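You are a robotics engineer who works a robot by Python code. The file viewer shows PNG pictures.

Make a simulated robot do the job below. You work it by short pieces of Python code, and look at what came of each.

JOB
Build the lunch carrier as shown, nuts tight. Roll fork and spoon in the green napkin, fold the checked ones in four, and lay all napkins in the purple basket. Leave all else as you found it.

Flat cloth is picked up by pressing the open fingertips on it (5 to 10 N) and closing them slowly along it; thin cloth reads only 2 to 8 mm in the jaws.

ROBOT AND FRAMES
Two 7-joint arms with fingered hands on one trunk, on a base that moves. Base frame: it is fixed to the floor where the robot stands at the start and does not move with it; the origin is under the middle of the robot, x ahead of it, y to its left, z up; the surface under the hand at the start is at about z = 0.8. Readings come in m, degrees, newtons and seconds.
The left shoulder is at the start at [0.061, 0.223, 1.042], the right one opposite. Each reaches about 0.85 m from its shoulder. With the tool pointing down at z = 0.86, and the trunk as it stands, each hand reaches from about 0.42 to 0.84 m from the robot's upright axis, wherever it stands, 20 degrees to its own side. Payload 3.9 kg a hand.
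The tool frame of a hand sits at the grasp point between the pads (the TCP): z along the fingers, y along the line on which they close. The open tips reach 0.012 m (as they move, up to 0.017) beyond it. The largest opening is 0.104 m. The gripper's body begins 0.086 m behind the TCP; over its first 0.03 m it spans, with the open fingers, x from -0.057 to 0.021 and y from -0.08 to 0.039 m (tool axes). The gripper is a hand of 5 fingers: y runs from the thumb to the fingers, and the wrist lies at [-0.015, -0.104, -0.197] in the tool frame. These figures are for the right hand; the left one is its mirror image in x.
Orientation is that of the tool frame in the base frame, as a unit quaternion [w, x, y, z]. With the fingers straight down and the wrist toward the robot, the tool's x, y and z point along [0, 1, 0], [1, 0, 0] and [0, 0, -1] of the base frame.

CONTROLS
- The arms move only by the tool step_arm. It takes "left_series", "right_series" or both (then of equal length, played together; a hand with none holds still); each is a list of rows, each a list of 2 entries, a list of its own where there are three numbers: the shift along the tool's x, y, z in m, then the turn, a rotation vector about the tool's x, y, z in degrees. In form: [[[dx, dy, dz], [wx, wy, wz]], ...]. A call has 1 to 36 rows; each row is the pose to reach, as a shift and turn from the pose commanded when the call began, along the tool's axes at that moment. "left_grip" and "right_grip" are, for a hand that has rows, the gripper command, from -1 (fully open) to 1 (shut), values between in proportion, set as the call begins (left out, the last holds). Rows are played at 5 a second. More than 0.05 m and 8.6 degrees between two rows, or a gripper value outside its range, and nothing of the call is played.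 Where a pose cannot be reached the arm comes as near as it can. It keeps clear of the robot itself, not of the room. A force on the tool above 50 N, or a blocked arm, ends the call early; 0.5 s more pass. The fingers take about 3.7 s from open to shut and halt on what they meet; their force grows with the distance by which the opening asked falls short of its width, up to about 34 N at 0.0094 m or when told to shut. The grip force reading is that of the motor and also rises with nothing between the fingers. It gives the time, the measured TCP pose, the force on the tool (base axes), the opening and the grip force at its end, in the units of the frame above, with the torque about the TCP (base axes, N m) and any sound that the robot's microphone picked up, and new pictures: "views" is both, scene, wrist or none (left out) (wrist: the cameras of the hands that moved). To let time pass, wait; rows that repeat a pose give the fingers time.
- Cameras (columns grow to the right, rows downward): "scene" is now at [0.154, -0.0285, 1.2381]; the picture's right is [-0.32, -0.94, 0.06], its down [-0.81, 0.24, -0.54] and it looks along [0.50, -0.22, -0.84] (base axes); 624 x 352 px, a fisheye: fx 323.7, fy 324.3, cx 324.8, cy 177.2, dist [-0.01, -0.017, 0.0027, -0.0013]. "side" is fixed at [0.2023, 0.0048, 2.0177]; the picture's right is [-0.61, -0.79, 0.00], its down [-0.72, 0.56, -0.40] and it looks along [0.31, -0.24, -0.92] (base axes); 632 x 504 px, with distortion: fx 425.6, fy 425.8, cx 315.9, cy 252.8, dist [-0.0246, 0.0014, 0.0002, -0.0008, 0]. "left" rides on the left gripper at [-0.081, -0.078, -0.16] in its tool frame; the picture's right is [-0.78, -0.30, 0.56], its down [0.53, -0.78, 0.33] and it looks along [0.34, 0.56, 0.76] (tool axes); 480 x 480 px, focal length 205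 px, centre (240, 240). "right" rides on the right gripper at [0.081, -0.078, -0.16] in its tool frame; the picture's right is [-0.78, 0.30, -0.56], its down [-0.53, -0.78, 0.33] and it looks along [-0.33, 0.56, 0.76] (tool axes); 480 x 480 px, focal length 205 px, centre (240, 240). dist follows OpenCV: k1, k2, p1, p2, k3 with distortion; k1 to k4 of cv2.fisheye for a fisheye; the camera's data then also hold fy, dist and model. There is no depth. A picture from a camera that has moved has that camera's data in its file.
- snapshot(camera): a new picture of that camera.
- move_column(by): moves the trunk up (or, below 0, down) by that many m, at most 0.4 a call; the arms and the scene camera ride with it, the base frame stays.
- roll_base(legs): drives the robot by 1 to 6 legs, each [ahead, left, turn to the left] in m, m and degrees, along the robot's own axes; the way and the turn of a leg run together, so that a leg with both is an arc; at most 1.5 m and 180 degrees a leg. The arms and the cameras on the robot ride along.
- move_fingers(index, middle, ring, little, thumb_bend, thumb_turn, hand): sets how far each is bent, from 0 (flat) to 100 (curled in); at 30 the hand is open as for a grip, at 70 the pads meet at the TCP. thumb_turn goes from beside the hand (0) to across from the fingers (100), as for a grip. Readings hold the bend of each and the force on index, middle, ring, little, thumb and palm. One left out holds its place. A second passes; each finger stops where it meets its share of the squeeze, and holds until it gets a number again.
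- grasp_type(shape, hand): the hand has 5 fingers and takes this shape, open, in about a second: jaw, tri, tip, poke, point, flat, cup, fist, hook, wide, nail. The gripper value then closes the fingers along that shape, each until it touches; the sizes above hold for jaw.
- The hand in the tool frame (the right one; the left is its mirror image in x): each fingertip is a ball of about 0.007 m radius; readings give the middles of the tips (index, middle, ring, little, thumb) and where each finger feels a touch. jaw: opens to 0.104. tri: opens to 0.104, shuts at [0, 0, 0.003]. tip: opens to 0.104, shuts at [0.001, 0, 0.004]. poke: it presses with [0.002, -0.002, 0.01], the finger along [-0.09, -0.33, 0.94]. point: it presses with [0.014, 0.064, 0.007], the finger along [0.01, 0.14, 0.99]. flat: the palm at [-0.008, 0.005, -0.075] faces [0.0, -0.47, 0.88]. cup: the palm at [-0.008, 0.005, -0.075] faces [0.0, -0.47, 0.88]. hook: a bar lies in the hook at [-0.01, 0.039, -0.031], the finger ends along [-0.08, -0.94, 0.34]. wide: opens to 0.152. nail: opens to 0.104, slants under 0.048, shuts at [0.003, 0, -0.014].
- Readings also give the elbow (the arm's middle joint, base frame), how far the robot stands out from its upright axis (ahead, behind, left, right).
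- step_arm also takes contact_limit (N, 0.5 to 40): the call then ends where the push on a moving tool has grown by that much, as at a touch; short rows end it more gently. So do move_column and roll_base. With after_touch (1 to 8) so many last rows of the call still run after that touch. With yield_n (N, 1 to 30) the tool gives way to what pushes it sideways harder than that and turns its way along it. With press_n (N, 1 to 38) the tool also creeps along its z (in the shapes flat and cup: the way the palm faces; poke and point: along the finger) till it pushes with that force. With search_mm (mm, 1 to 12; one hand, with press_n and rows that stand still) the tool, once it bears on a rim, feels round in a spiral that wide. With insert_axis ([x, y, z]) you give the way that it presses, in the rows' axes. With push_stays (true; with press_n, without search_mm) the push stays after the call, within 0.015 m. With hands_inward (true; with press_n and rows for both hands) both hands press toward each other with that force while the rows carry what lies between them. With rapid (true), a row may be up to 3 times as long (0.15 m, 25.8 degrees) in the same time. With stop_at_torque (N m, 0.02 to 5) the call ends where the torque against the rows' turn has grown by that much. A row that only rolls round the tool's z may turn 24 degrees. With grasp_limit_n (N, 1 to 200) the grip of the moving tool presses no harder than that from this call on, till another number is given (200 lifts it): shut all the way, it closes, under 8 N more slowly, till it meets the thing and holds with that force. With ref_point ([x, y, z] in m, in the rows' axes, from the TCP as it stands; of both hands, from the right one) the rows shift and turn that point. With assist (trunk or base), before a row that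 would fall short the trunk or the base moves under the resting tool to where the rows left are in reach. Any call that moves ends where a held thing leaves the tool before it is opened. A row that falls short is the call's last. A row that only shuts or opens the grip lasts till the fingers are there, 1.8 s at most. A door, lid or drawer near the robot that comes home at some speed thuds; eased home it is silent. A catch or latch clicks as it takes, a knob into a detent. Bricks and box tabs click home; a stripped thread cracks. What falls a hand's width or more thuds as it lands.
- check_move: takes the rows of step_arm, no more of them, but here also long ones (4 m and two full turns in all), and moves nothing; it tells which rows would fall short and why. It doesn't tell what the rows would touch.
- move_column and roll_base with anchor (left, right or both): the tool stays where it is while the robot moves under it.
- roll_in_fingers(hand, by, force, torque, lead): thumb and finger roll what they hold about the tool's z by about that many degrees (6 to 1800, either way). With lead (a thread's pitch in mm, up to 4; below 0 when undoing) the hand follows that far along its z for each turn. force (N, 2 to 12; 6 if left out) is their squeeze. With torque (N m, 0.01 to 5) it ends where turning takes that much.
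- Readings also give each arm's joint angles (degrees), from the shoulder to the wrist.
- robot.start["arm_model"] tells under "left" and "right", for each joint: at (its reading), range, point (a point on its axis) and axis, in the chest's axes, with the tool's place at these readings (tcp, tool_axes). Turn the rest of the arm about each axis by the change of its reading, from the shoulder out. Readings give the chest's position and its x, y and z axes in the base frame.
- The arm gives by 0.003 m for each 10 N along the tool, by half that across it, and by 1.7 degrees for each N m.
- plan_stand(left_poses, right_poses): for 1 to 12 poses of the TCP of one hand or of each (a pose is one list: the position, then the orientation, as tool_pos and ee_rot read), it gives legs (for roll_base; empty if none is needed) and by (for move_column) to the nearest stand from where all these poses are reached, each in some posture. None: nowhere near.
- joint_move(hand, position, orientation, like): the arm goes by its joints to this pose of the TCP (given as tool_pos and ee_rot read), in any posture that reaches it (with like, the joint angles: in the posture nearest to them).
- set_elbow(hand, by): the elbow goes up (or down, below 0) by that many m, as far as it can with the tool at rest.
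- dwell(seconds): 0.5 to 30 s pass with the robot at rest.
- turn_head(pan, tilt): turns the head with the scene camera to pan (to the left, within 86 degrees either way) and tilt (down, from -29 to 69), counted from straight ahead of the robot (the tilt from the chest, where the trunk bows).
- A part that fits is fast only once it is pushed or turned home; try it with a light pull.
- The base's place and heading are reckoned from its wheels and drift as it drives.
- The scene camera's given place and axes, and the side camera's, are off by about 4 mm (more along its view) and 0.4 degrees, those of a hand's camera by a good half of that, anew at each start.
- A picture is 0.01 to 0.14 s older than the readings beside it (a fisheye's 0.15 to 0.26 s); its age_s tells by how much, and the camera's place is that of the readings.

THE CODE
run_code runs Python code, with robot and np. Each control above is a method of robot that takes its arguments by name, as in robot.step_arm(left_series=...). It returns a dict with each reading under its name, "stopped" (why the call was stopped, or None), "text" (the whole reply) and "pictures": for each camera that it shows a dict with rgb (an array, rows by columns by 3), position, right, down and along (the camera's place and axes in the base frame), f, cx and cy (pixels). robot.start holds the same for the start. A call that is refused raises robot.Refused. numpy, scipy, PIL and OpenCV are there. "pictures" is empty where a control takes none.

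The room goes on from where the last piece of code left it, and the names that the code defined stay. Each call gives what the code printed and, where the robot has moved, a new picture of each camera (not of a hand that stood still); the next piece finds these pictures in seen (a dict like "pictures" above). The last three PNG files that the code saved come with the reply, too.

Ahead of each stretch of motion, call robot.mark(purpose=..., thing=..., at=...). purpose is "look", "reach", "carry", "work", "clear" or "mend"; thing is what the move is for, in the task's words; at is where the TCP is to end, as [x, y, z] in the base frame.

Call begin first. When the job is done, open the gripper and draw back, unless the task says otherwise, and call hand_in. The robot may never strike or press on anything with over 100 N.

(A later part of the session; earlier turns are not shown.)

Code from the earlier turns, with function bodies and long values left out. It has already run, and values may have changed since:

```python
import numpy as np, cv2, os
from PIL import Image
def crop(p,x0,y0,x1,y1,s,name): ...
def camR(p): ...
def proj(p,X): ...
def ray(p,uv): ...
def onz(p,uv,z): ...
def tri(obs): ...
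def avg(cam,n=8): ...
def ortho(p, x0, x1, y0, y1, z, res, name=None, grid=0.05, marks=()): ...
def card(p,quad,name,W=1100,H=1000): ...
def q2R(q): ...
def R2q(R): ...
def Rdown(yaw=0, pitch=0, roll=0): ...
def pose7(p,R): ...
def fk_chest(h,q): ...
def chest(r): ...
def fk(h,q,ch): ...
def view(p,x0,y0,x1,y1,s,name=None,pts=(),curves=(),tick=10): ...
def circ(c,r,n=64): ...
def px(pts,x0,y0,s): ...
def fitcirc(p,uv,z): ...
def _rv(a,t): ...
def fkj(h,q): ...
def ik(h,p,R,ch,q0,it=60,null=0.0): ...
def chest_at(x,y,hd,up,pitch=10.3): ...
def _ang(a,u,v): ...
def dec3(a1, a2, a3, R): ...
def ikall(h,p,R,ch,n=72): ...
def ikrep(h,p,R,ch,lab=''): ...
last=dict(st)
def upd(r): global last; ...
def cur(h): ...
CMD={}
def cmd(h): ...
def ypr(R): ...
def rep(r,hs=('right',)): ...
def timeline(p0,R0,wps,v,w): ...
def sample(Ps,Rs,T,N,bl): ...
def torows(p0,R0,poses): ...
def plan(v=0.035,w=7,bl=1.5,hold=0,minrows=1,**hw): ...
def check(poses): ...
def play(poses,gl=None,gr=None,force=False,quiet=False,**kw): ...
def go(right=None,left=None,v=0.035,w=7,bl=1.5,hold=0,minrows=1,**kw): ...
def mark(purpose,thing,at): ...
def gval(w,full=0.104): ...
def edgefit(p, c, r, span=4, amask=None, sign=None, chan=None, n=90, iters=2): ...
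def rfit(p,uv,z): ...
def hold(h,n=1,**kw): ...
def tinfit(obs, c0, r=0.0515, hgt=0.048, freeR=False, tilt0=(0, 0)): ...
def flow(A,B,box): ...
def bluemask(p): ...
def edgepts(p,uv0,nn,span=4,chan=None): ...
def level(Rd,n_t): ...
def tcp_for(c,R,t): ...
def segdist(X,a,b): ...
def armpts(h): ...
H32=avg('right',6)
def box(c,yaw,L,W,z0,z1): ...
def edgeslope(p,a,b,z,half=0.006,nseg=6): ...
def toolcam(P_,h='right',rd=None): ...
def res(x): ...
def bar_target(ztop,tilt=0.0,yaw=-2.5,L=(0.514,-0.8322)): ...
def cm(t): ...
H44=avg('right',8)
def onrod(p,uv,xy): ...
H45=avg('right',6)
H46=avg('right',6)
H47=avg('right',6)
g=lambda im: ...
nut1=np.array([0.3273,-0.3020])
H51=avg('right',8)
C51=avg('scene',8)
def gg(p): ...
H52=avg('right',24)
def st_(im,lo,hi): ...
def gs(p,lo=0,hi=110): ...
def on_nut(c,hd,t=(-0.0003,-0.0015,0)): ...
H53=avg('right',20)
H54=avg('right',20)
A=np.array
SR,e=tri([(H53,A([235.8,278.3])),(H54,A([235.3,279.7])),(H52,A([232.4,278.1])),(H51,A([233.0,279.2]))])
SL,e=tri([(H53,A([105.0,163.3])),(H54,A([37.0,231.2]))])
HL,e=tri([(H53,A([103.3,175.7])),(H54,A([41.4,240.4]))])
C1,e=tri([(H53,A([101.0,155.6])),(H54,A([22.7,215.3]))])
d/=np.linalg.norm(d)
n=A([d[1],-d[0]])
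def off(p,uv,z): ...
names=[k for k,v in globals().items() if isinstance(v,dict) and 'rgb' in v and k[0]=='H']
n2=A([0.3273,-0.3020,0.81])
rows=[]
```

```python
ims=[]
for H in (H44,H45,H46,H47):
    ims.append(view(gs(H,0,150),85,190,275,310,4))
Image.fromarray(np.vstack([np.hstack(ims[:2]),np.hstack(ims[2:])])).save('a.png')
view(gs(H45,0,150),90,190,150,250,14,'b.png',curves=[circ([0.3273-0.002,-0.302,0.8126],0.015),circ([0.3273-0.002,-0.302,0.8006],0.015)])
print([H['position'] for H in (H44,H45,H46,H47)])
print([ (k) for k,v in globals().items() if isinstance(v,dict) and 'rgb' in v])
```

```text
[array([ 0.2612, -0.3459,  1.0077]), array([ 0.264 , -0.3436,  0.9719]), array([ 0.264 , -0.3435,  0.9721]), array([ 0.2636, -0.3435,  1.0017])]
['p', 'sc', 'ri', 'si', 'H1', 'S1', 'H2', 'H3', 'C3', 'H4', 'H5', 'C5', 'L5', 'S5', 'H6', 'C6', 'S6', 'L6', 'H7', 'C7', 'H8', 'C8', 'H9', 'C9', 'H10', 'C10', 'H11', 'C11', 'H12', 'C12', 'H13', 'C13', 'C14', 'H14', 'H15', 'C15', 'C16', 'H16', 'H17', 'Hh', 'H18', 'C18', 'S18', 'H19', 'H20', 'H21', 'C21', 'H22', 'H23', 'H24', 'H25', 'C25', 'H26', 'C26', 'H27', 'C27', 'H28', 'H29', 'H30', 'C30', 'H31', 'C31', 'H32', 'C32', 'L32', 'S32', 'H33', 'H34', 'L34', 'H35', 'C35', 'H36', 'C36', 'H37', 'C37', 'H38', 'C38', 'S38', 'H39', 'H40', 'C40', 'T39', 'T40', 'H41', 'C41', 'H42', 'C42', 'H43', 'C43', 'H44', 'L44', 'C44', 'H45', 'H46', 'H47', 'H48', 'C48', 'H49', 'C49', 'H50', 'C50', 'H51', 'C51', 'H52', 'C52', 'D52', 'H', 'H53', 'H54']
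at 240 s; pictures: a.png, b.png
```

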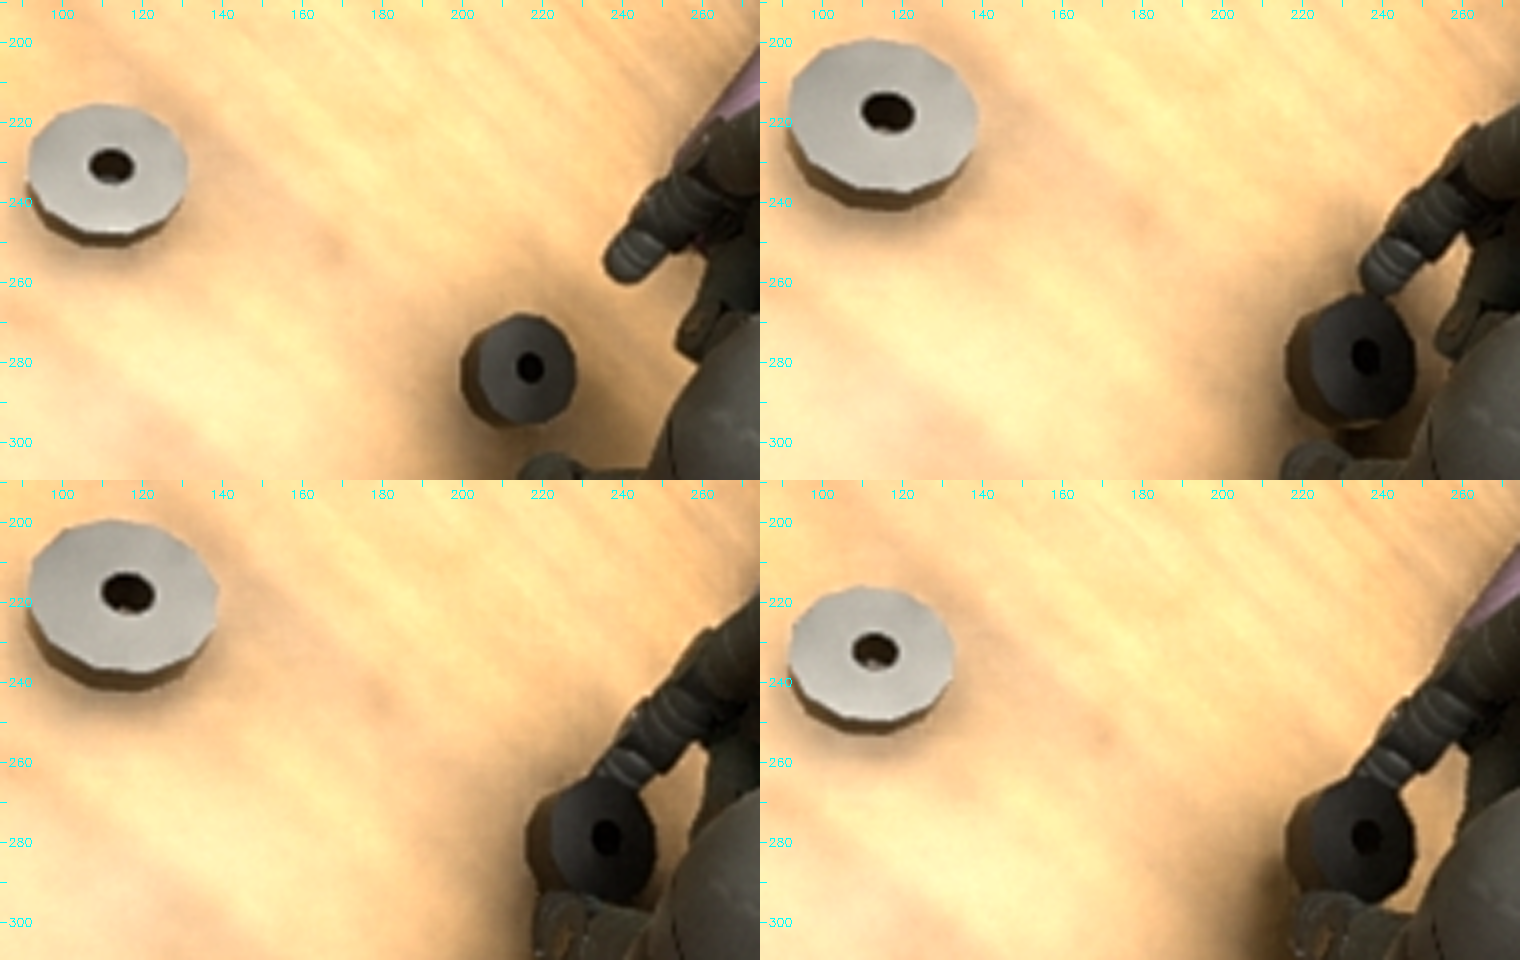

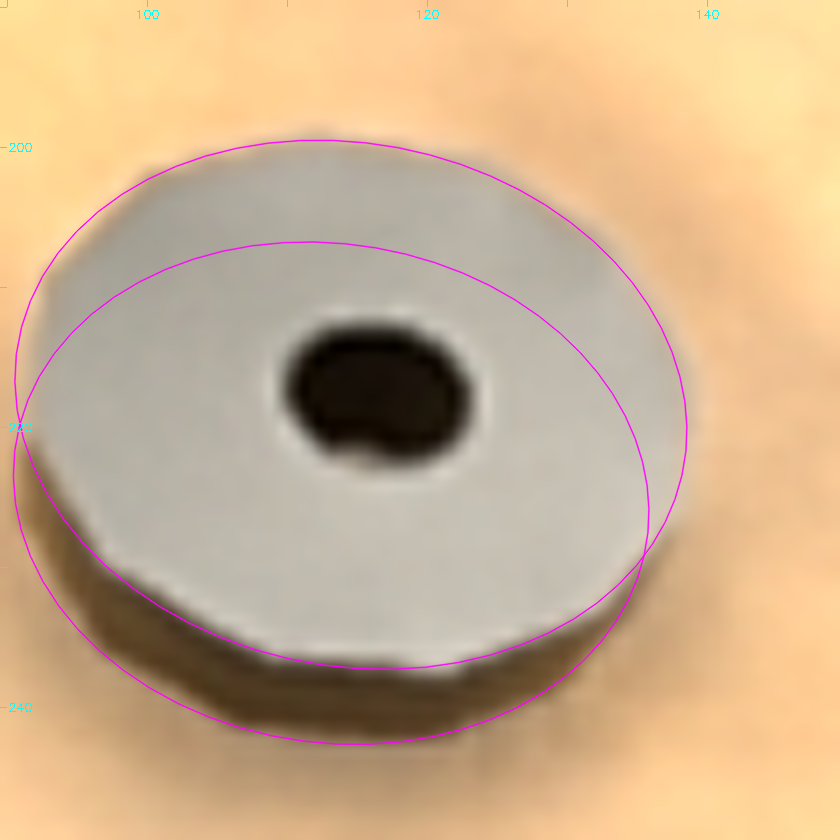

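```python
def darkc(p,uv,r=9):
    x0,y0=int(uv[0]-r),int(uv[1]-r); im=p['rgb'][y0:y0+2*r+1,x0:x0+2*r+1].astype(float).mean(2)
    hi=np.percentile(im,85); w=np.clip((hi*0.85-im)/(hi*0.85-im.min()),0,1); w=np.clip(w*1.5,0,1)
    ys,xs=np.mgrid[:2*r+1,:2*r+1]; return A([x0+(w*xs).sum()/w.sum(),y0+(w*ys).sum()/w.sum()]),w.sum()
obs=[]
for H,uv in ((H44,(112,231)),(H45,(116,218)),(H46,(116,218)),(H47,(113,232))):
    c,a=darkc(H,uv); obs.append((H,c)); print(c,a)
print(tri(obs))
view(gs(H32,0,150),45,435,105,480,12,'a.png')
# first nut
for H,uv in ((H44,(217,281)),(H45,(235.7,278.5)),(H46,(235.7,279)),(H47,(236,278.5))):
    print(darkc(H,uv,7))
print(tri([(H44,darkc(H44,(217,281),7)[0]),(H45,darkc(H45,(235.7,278.5),7)[0])]))
```

```text
[112.4661 231.0701] 77.29038795599305
[116.5191 217.6242] 107.50399129172715
[116.5118 217.7915] 107.04135893648449
[113.3724 232.2117] 79.66837024417944
(array([ 0.3241, -0.3031,  0.8169]), [array([0., 0.]), array([-0.1, -0.1]), array([0., 0.]), array([ 0., -0.])])
(array([218.8703, 281.6416]), np.float64(75.30230125523013))
(array([237.7667, 278.8515]), np.float64(115.22908366533864))
(array([237.728, 279.781]), np.float64(121.7302100161551))
(array([238.3671, 279.0102]), np.float64(119.97288261515604))
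(array([ 0.3561, -0.4079,  0.8146]), [array([0., 0.]), array([-0., -0.])])
at 240 s; pictures: a.png
```

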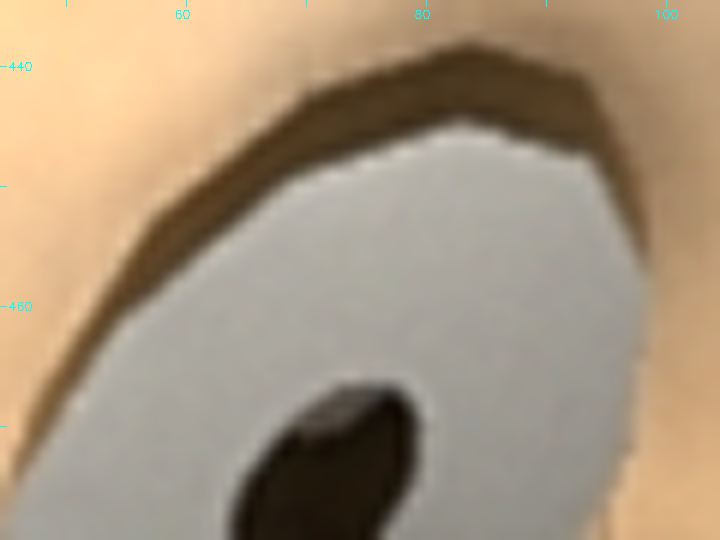

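```python
def phase(H,c,rng):
    am=lambda a:(((a-rng[0])%360)<(rng[1]-rng[0]))
    uv=edgefit(H,c,0.0146,span=2,amask=am,n=360)
    X=onz(H,uv,c[2])[:,:2]-c[:2]; a=np.arctan2(X[:,1],X[:,0]); r=np.linalg.norm(X,axis=1)
    M=np.c_[np.ones_like(a),np.cos(a),np.sin(a),np.cos(12*a),np.sin(12*a)]
    s=np.linalg.lstsq(M,r,rcond=None)[0]
    return np.round(np.degrees(np.arctan2(s[4],s[3]))/12%30,1),np.round(np.hypot(s[3],s[4])*1e3,2),np.round(np.std(r-M@s)*1e3,2)
for H,hd in ((H52,-45),(H53,8),(H54,-18.7)):
    c=onz(H,{-45:A([233,277.7]),8:A([236.3,278.3]),-18.7:A([235.8,279.6])}[hd],1.006)
    print(hd,c,phase(H,c,(hd-135,hd-25)))
C54=avg('scene')
b=view(gg(C54),400,100,520,225,6); c=view(gg(C51),400,100,520,225,6)
Image.fromarray(np.hstack([c,b])).save('b.png')
print(robot.dwell(seconds=0.5)['right_moment'] if False else '')
```

```text
-45 [ 0.5083 -0.9723  1.006 ] (np.float64(19.2), np.float64(0.17), np.float64(0.11))
8 [ 0.5084 -0.9729  1.006 ] (np.float64(20.8), np.float64(0.22), np.float64(0.13))
-18.7 [ 0.5083 -0.9725  1.006 ] (np.float64(17.5), np.float64(0.21), np.float64(0.08))
at 240 s; pictures: b.png
```

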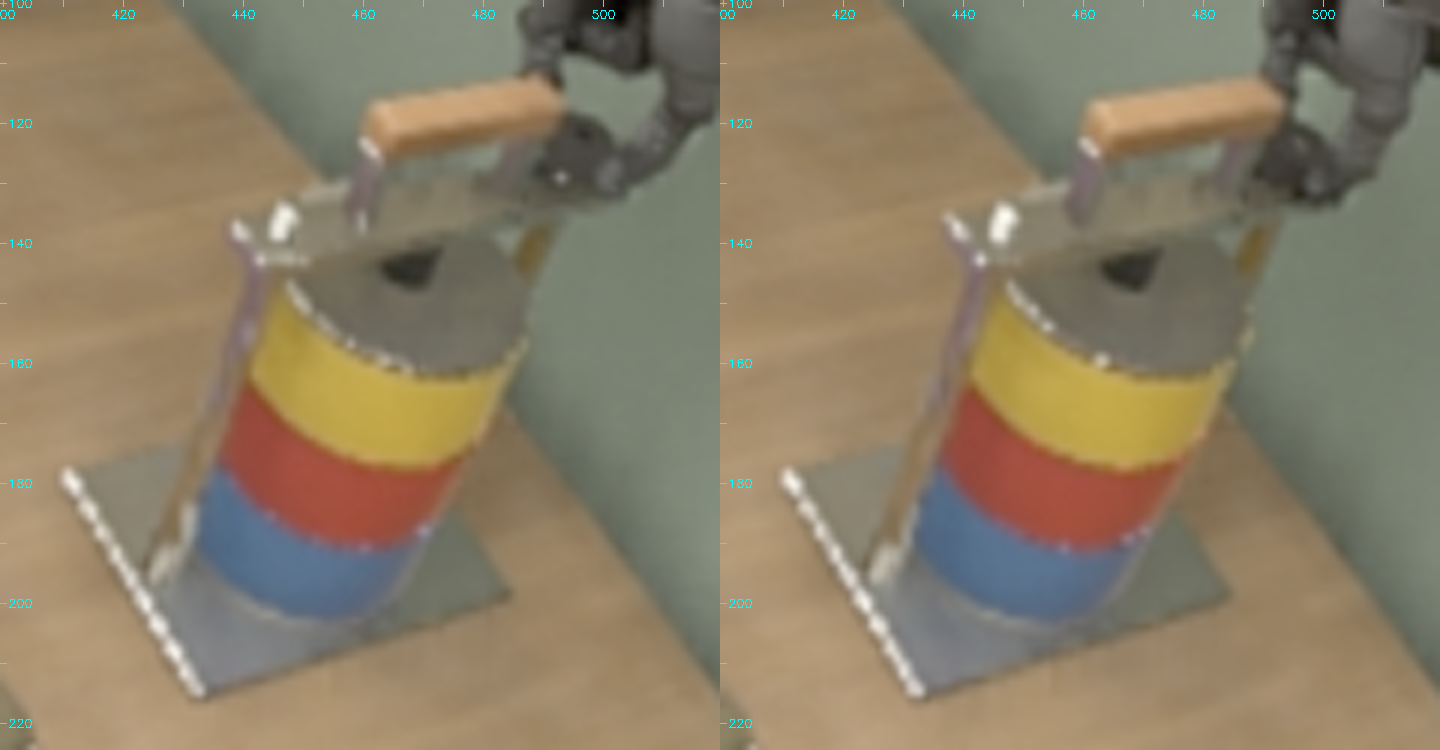

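```python
nutR=np.array([0.5092,-0.9727,1.0047])
poses={'right':[on_nut(nutR,h) for h in (-19,-21,-24,-27,-30,-33,-36,-39,-42)]}
r=play(poses,stop_at_torque=0.14,gr=1,grasp_limit_n=24)
print(r['right_fingertips'],r['right_touch'])
H55=avg('right',20); view(gs(H55),195,240,275,320,10,'a.png')
hd=ypr(cur('right')[1])[0]
X,e=None,None
print(onz(H55,A([235.8,279.6]),1.006))
```

```text
t 242.1 stopped: stopped in row 6 (right hand): the torque grew by the amount asked; the commanded pose is now the measured one
   * right_touch : [[0.0019, 0.0141, 0.0039], None, None, None, [0.0016, -0.015, 0.0027]]
   * right joints allow a turn about the tool's z of : [150.0, -120.0]
   * stopped in row 6 (right hand) : the torque grew by the amount asked; the commanded pose is now the measured one
  right [0.5086, -0.9748, 1.0052] ypr [-30.4   0.1  -0.2] F [-4.2, -3.0, 1.0] M [0.04, -0.12, 0.33] w 0.0211 gf 23.6
     ff [21.8, 0.1, 0.1, 0.1, 24.5, 0.0] q [68.1, 90.9, -67.4, 98.4, 65.0, -61.3, 44.5] elb [0.11, -0.953, 1.205]
[[0.0034, 0.0171, 0.0041], [-0.0081, -0.0018, -0.0593], [-0.0252, -0.0039, -0.066], [-0.0367, -0.0054, -0.0713], [0.001, -0.0193, 0.0023]] [[0.0019, 0.0141, 0.0039], None, None, None, [0.0016, -0.015, 0.0027]]
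[ 0.5065 -0.9742  1.006 ]
at 242 s; pictures: scene, right, side, a.png
```

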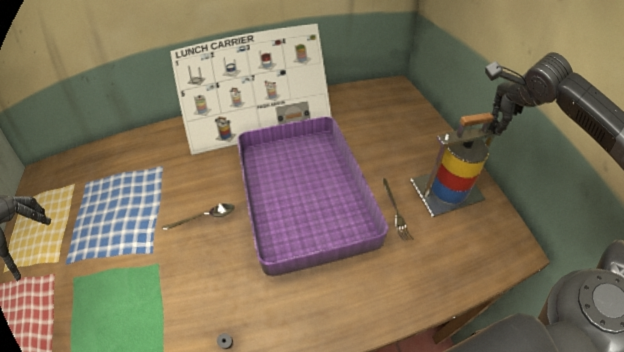

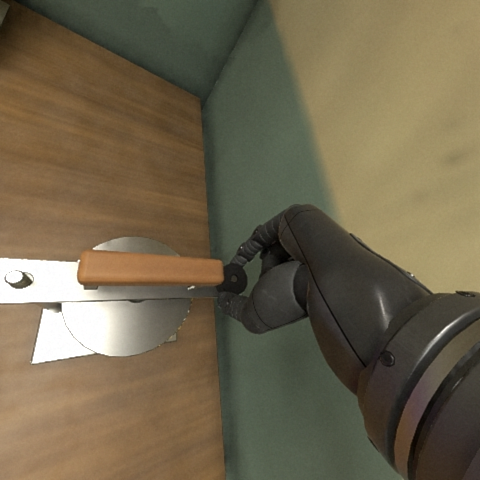

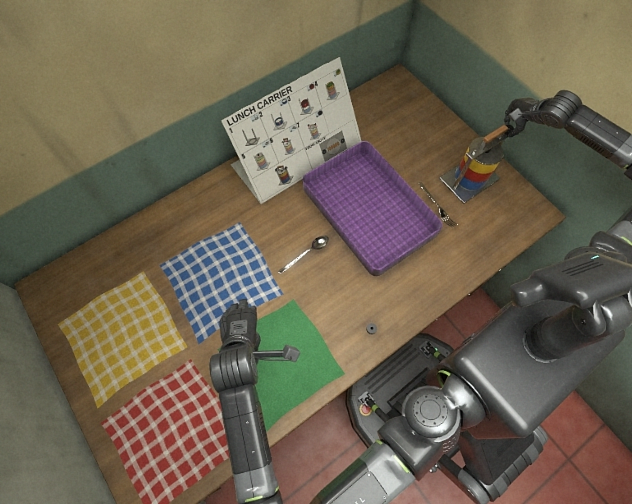

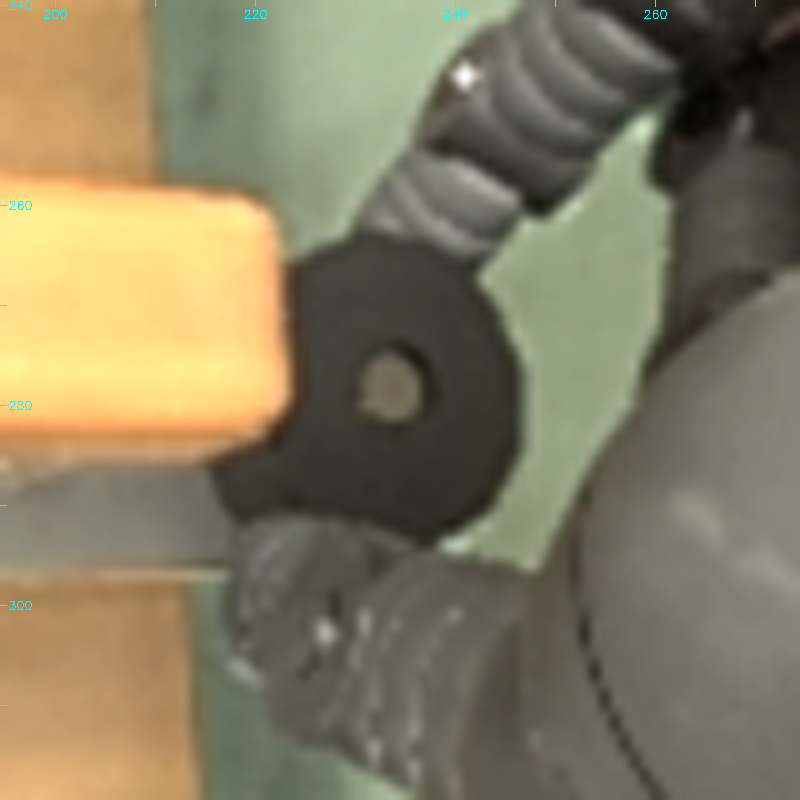

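```python
c=onz(H55,A([233.7,277.8]),1.006); print(c,phase(H55,c,(-30-125,-30-20)))
print(onz(H55,A([13.5,277]),1.0067))
view(H55,0,250,60,310,12,'a.png');
```

```text
[ 0.5083 -0.9722  1.006 ] (np.float64(3.4), np.float64(0.15), np.float64(0.08))
[ 0.5135 -0.8311  1.0067]
at 242 s; pictures: a.png
```

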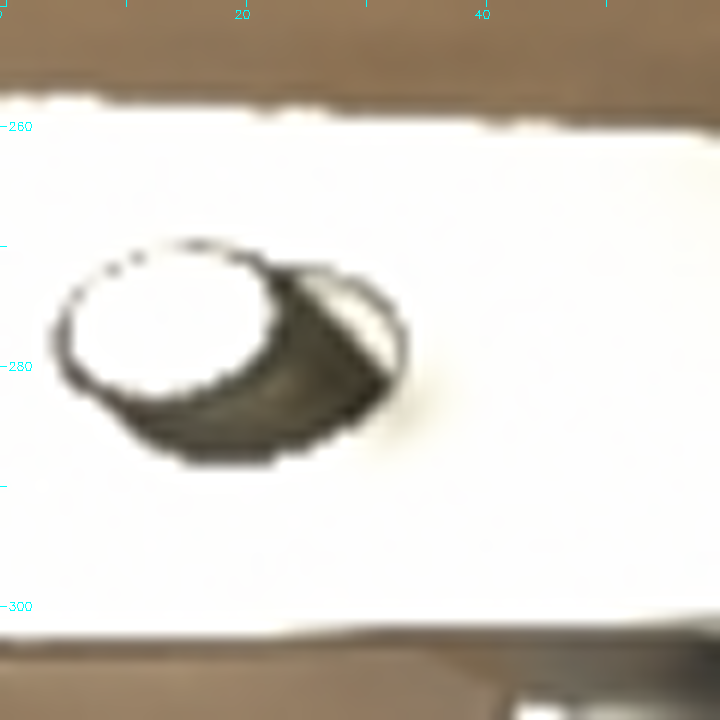

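```python
ch=chest(last)
n2=A([0.3261,-0.3027,0.8124]); studL=A([0.5140,-0.8312,1.005])
for hd in (12,25,35,45,55):
    ikrep('right',*on_nut(n2,hd),ch,'nut %d'%hd)
for hd in (48,35,20,0,-20):
    ikrep('right',*on_nut(studL,hd),ch,'stud %d'%hd)
p0,R0=cur('right')
for hd in (25,35,45):
    wps=[(p0+[0,0,0.03],R0,0.015),(p0+[0,0,0.08],Rdown(-25)),(A([0.48,-0.80,1.085]),Rdown(-5)),(A([0.43,-0.54,0.99]),Rdown(hd-10)),(A([0.345,-0.335,0.885]),Rdown(hd)),on_nut(n2+[0,0,0.035],hd)]
    P=plan(right=wps,v=0.04); print(hd,len(P['right']),check({'right':P['right'][:36]}))
```

```text
nut 12 34 mg 20 [  3.  -3. -65. 115. -28. -95.  44.] elb [ 0.11 -0.59  0.88] range y [-0.63 -0.48] z [0.88 1.22]
   nut 25 35 mg 26 [  65.    3. -112.  118.   19.  -89.   99.] elb [ 0.38 -0.62  1.05] range y [-0.65 -0.48] z [0.88 1.23]
   nut 35 36 mg 25 [  72.    3. -116.  119.   21.  -79.   97.] elb [ 0.4  -0.63  1.09] range y [-0.67 -0.49] z [0.88 1.26]
   nut 45 37 mg 24 [  79.    3. -121.  120.   22.  -68.   95.] elb [ 0.41 -0.63  1.12] range y [-0.68 -0.49] z [0.88 1.27]
   nut 55 37 mg 25 [  79.    6. -121.  119.   22.  -60.   84.] elb [ 0.41 -0.64  1.12] range y [-0.69 -0.49] z [0.88 1.28]
   stud 48 45 mg 50 [ 80.  82. -78.  92. 114. -63. -45.] elb [ 0.15 -0.95  1.2 ] range y [-0.95 -0.62] z [1.   1.41]
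   stud 35 47 mg 46 [ 79.  85. -78.  98. 105. -57. -27.] elb [ 0.14 -0.95  1.2 ] range y [-0.95 -0.6 ] z [0.99 1.42]
   stud 20 51 mg 39 [-17. 102.   8. 105. 102. -41.  -6.] elb [ 0.13 -0.94  1.26] range y [-0.95 -0.58] z [0.97 1.44]
   stud 0 58 mg 32 [-15. 103.   6. 112.  78. -43.  34.] elb [ 0.13 -0.94  1.27] range y [-0.95 -0.54] z [0.95 1.45]
   stud -20 61 mg 28 [-23. 106.  14. 116.  64. -53.  66.] elb [ 0.15 -0.94  1.28] range y [-0.95 -0.52] z [0.95 1.44]
25 24 every row is in reach
35 24 every row is in reach
45 24 every row is in reach
at 242 s; pictures: scene, side
```

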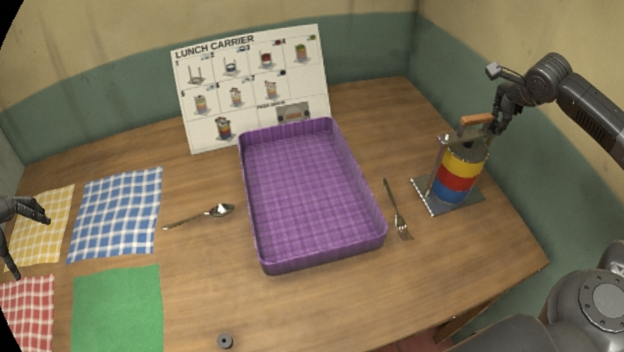

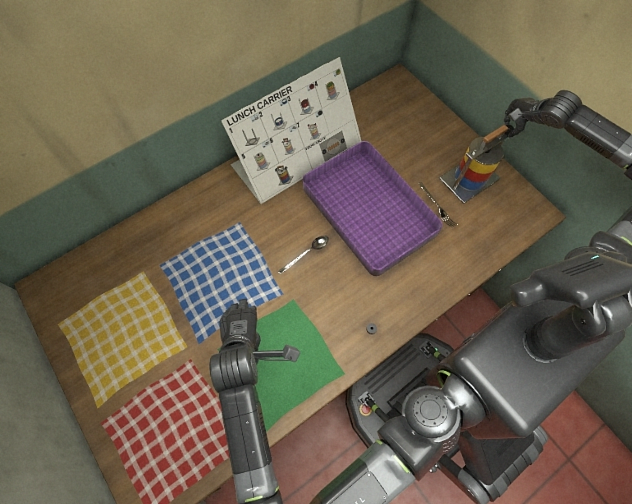

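```python
p0,R0=cur('right')
mark('clear','nut',p0+[0,0,0.08])
hold('right',1,gr=gval(0.042),grasp_limit_n=8,quiet=True); print(last['right_grip_width'],last['right_ft_force'],last['right_finger forces'])
assert last['right_grip_width']>0.035
hd=45
mark('reach','second nut',on_nut(n2,hd)[0])
wps=[(p0+[0,0,0.03],R0,0.015),(p0+[0,0,0.08],Rdown(-25)),(A([0.48,-0.80,1.085]),Rdown(-5)),(A([0.43,-0.54,0.99]),Rdown(hd-10)),(A([0.345,-0.335,0.885]),Rdown(hd)),on_nut(n2+[0,0,0.035],hd)]
r=go(right=wps,v=0.04)
H56=avg('right'); view(gs(H56,0,150),170,230,290,330,8,'a.png',curves=[circ([0.3261,-0.3027,0.8146],0.015)]);
```

```text
0.0429 [-0.1, -0.3, -0.1] [0.0, 0.0, 0.0, 0.0, 0.0, 0.0]
t 250.4 stopped: None
   * right joints allow a turn about the tool's z of : [40.0, -240.0]
  right [0.3346, -0.2993, 0.8479] ypr [44.5  0.  -0.1] F [-0.6, -0.4, -0.2] M [0.06, -0.09, -0.03] w 0.0429 gf 0.0
     ff [0.0, 0.0, 0.0, 0.1, 0.0, 0.0] q [53.2, 12.1, -93.4, 123.0, 19.3, -83.3, 62.8] elb [0.35, -0.675, 1.003]
at 250 s; pictures: scene, right, side, a.png
```

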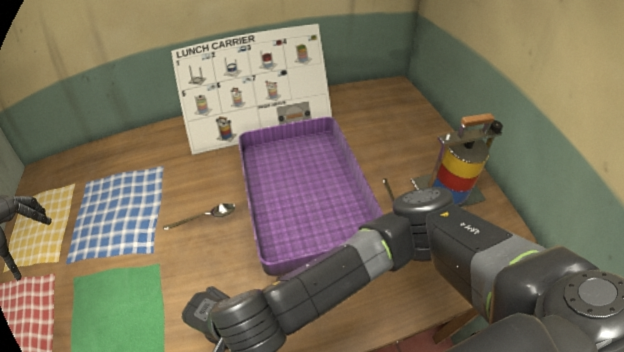

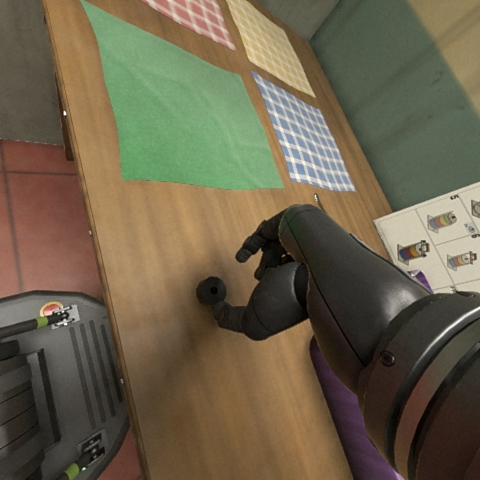

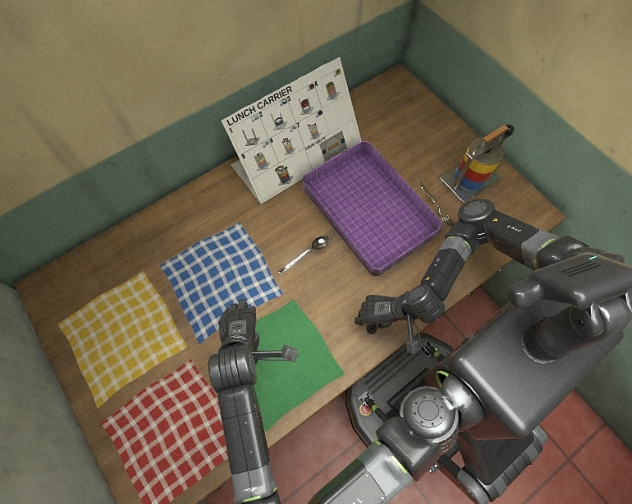

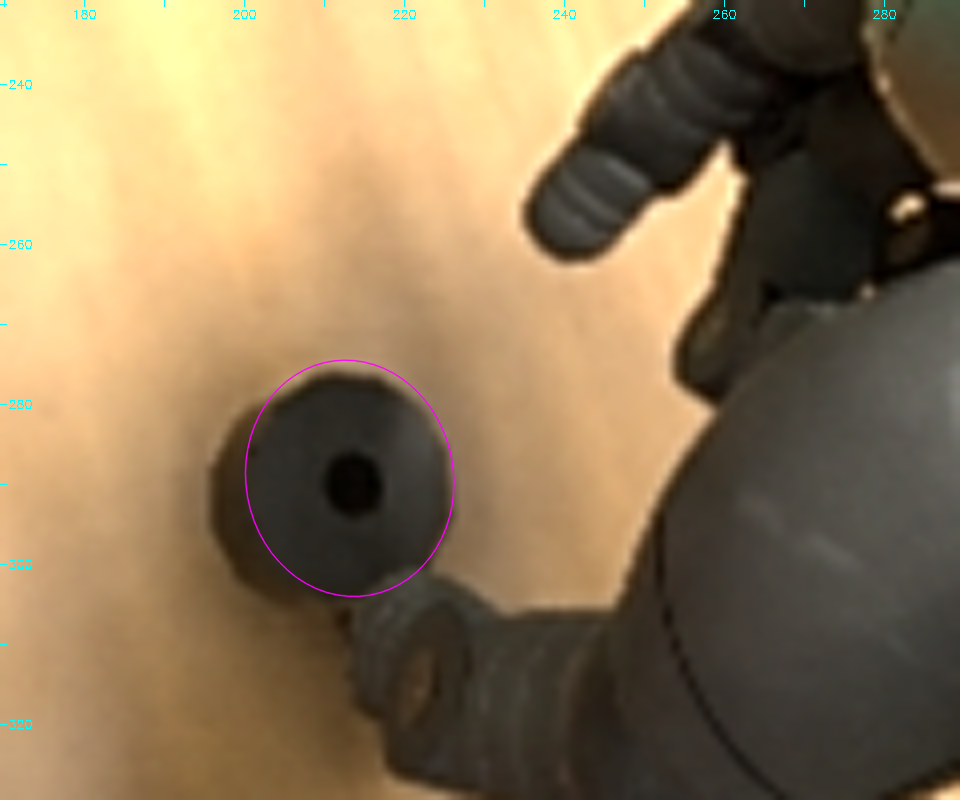

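```python
print(r['text']); print(CMD.get('right'))
c=onz(H56,darkc(H56,(213.6,290),6)[0],0.8146); print(c, onz(H56,A([213.7,290.0]),0.8146))
print(robot.check_move(right_series=[[[0,0,0],[0,0,0]]])['text'])
```

```text
time: 250.4
left_tool_pos: [0.4583, -0.0183, 1.0604]
left_ee_rot: [0.003, 0.865, 0.501, 0.002]
left_ft_force: [0.0, 0.0, 0.1]
left_moment: [-0.01, 0.02, -0.01]
left_grip_width: 0.1037
left_grasp_force: 0.0
left_shape: jaw
left_bend: [30.0, 30.0, 30.0, 30.0, 30.0, 97.0]
left_finger forces: [0.0, 0.0, 0.0, 0.0, 0.0, 0.0]
left_fingertips: [[-0.0052, 0.0584, 0.0031], [0.0104, 0.0586, 0.0035], [0.0271, 0.0605, 0.0001], [0.0429, 0.0574, -0.0199], [0.0002, -0.0589, 0.0017]]
left_joint angles: [69.0, 94.3, -58.4, 117.6, 99.6, -60.5, -6.5]
left_elbow: [0.093, 0.149, 1.216]
right_tool_pos: [0.3346, -0.2993, 0.8479]
right_ee_rot: [0.001, 0.387, 0.922, 0.0]
right_ft_force: [-0.6, -0.4, -0.2]
right_moment: [0.06, -0.09, -0.03]
right_grip_width: 0.0429
right_grasp_force: 0.0
right_shape: tip
right_bend: [53.0, 93.0, 95.0, 96.0, 54.0, 100.0]
right_finger forces: [0.0, 0.0, 0.0, 0.1, 0.0, 0.0]
right_fingertips: [[0.0001, 0.0281, 0.0043], [-0.0093, -0.0036, -0.0477], [-0.0251, -0.0071, -0.0557], [-0.0375, -0.0071, -0.0622], [0.0001, -0.0301, 0.0021]]
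right_joint angles: [53.2, 12.1, -93.4, 123.0, 19.3, -83.3, 62.8]
right_elbow: [0.35, -0.675, 1.003]
right joints allow a turn about the tool's z of: [40.0, -240.0]
trunk travel left (down, up): [-0.318, 0.074]
robot x, y, heading: [0.0761, -0.4011, 0.2]
stands out: [0.46, 0.36, 0.62, 0.33]
chest position: [0.0551, -0.3996, 1.2039]
chest axes: [[0.9998, -0.001, -0.0207], [0.001, 1.0, -0.0021], [0.0207, 0.0021, 0.9998]]
head pan, tilt: [-19.1, 47.4]
(array([ 0.3269, -0.3014,  0.8474]), array([[-0.7071,  0.7071,  0.    ],
       [ 0.7071,  0.7071,  0.    ],
       [ 0.    ,  0.    , -1.    ]]))
[ 0.3256 -0.3039  0.8146] [ 0.3257 -0.3037  0.8146]
every row is in reach
right fingertips at the last pose, as now bent (base frame): [[0.354, -0.28, 0.844], [0.338, -0.308, 0.896], [0.347, -0.322, 0.904], [0.354, -0.331, 0.909], [0.313, -0.32, 0.845]]
at 250 s; pictures: scene, side
```

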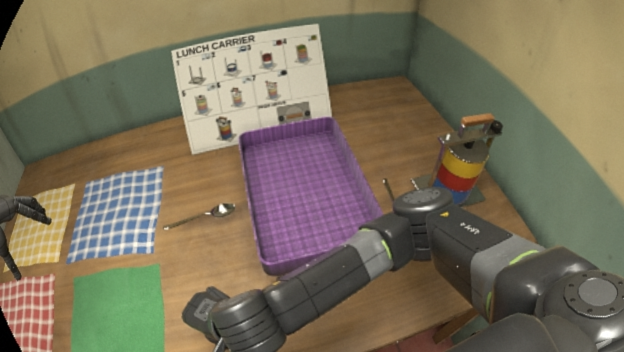

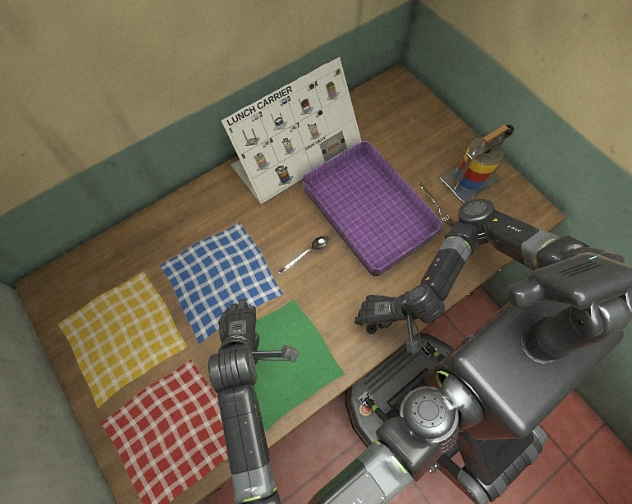

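```python
import re
def tipsat(poses,h='right'):
    t=robot.check_move(**{k+'_series':torows(*cmd(k),ps) for k,ps in poses.items()})['text']
    m=[l for l in t.split('\n') if l.startswith(h+' fingertips')][0]
    T=A(eval(m.split(':',1)[1])); p,R=poses[h][-1]
    E=(T-(p+A(last[h+'_fingertips'])@R.T)).mean(0)
    return np.round(E,4),[l for l in t.split('\n') if 'fingertips' not in l]
CMD.pop('right',None)
print(tipsat({'right':[(cur('right')[0]+[0.02,0,0.01],cur('right')[1])]}))
n2=A([0.3268,-0.3026,0.8124])
for hd in (45,35,25,15,5,55,65,75):
    P=plan(right=[on_nut(n2+[0,0,0.022],hd),on_nut(n2,hd)],v=0.02)
    print(hd,tipsat(P))
```

```text
(array([-0.0006,  0.0003, -0.0008]), ['every row is in reach'])
45 (array([-0.0006,  0.0003, -0.0004]), ['every row is in reach'])
35 (array([-0.0008,  0.0001, -0.0004]), ['every row is in reach'])
25 (array([-0.0007,  0.0004, -0.0004]), ['every row is in reach'])
15 (array([-0.0007, -0.    , -0.0004]), ['every row is in reach'])
5 (array([-0.0008,  0.    , -0.0004]), ['every row is in reach'])
55 (array([-0.0007, -0.0001, -0.0004]), ['every row is in reach'])
65 (array([-0.0009, -0.    , -0.0004]), ['every row is in reach'])
75 (array([-0.0009,  0.    , -0.0004]), ['every row is in reach'])
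at 250 s; pictures: scene, side
```

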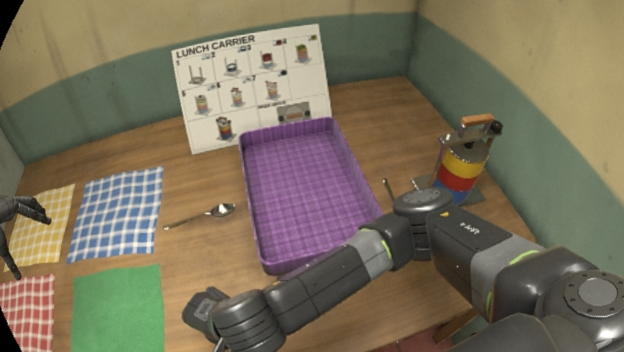

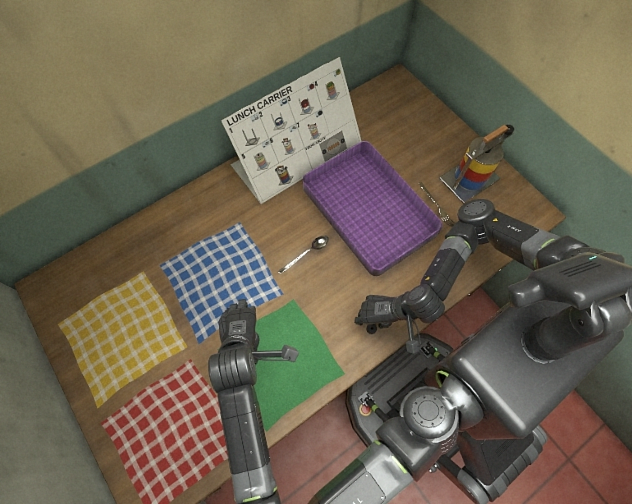

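```python
pp,RR=cur('right')
def intool(H,uv,zt,pose):
    p,R=pose; o=R.T@(A(H['position'])-p); d=R.T@ray(H,A(uv,float)); return o+d*(zt-o[2])/d[2]
t_=intool(H56,(235.7,279.0),-0.0022,(pp,RR)); print(t_)
R45=Rdown(44.5); tgt=A([0.3257,-0.3038,0.8146])-R45@t_; print(tgt)
mark('reach','second nut',tgt)
go(right=[(tgt+[0,0,0.018],R45),(tgt+[0,0,0.006],R45)],v=0.012,quiet=True)
print(cur('right')[0])
r=go(right=[(tgt+[0,0,-0.002],R45)],v=0.003,bl=0.5,contact_limit=1.5)
H57=avg('right'); view(gs(H57,0,150),195,240,275,320,10,'a.png',pts=[onz(H57,A([235.7,279]),0.8146)]);
```

```text
[ 0.0012 -0.0031 -0.0022]
[ 0.3287 -0.3025  0.8124]
[ 0.328  -0.3025  0.8185]
t 253.2 stopped: stopped in row 4 (right hand): the force on the tool changed by as much as was asked; the commanded pose now lies on the row's line, as far along as the tool got
   * right joints allow a turn about the tool's z of : [50.0, -230.0]
   * stopped in row 4 (right hand) : the force on the tool changed by as much as was asked; the commanded pose now lies on the row's line, as far along as the tool got
  right [0.328, -0.3022, 0.8122] ypr [44.5  0.  -0.1] F [-0.5, 0.2, 0.0] M [-0.02, -0.07, -0.04] w 0.0425 gf 0.1
     ff [0.1, 0.1, 0.0, 0.0, 0.1, 0.0] q [49.6, 13.4, -96.5, 120.1, 14.1, -79.2, 63.1] elb [0.335, -0.682, 0.987]
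at 253 s; pictures: scene, right, side, a.png
```

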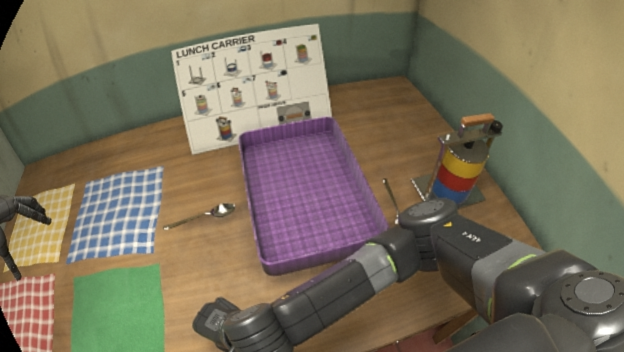

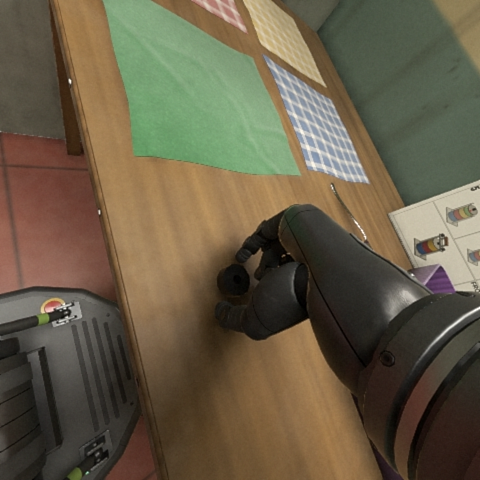

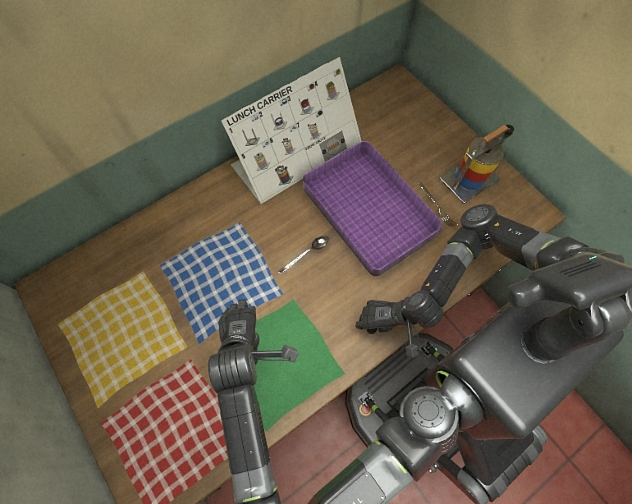

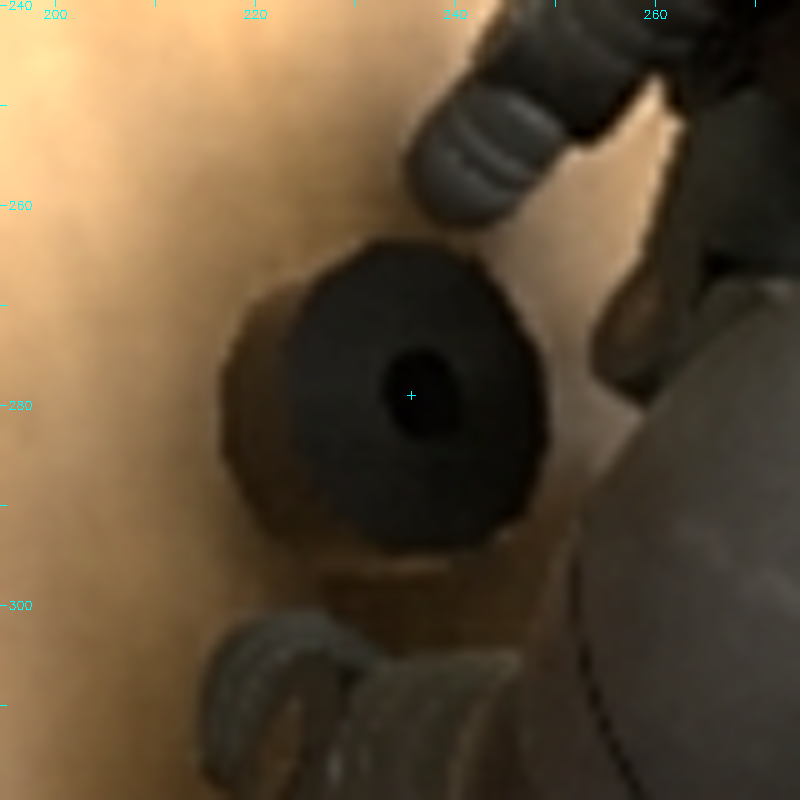

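```python
r=hold('right',1,gr=1,grasp_limit_n=9)
r=upd(robot.dwell(seconds=0.5)); print(r['right_fingertips'],r['right_touch'],r['right_finger forces'],r['right_grip_width'])
H58=avg('right')
p0,R0=cmd('right')
assert last['right_finger forces'][0]>5 and last['right_finger forces'][4]>5
mark('carry','second nut',[0.514,-0.831,1.03])
r=go(right=[(p0+[0,0,0.03],R0)],v=0.01)
H59=avg('right')
Image.fromarray(np.hstack([view(gs(H,0,120),205,250,260,305,10) for H in (H58,H59,H51)])).save('a.png')
print(last['right_fingertips'])
```

```text
t 255.0 stopped: None
   * left_mean force : [-0.1, 0.01, 0.03]
   * right_mean force : [-0.49, -0.02, 0.4]
   * right_touch : [[-0.0001, 0.0145, 0.0044], None, None, None, [0.0007, -0.0139, 0.0038]]
   * right joints allow a turn about the tool's z of : [50.0, -230.0]
  right [0.3282, -0.3027, 0.8122] ypr [44.5  0.  -0.1] F [-0.7, 0.0, 0.8] M [0.01, -0.04, -0.03] w 0.023 gf 8.6
     ff [8.1, 0.0, 0.0, 0.1, 8.7, 0.1] q [49.6, 13.5, -96.4, 120.2, 14.2, -79.2, 63.0] elb [0.335, -0.682, 0.987]
[[0.0, 0.019, 0.0044], [-0.0088, -0.0031, -0.0575], [-0.0245, -0.0065, -0.0647], [-0.0371, -0.007, -0.0686], [0.0, -0.0185, 0.0025]] [[0.0007, 0.0151, 0.0056], None, None, None, [0.0002, -0.0134, 0.0032]] [9.0, 0.1, 0.1, 0.0, 8.5, 0.0] 0.0218
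t 257.1 stopped: None
   * right_touch : [[-0.0003, 0.0153, 0.0044], None, None, None, [-0.0007, -0.0146, 0.003]]
   * right joints allow a turn about the tool's z of : [40.0, -240.0]
  right [0.3288, -0.3027, 0.842] ypr [44.5  0.  -0.1] F [-0.2, -0.4, -0.4] M [0.07, -0.04, -0.01] w 0.0222 gf 9.7
     ff [8.5, 0.0, 0.0, 0.1, 8.5, 0.0] q [51.5, 12.7, -93.6, 123.6, 17.6, -83.4, 62.4] elb [0.343, -0.678, 0.996]
[[0.0, 0.019, 0.0044], [-0.0096, -0.0014, -0.0585], [-0.0258, -0.0037, -0.0665], [-0.0371, -0.0046, -0.0713], [0.0002, -0.0175, 0.0033]]
at 257 s; pictures: scene, right, side, a.png
```

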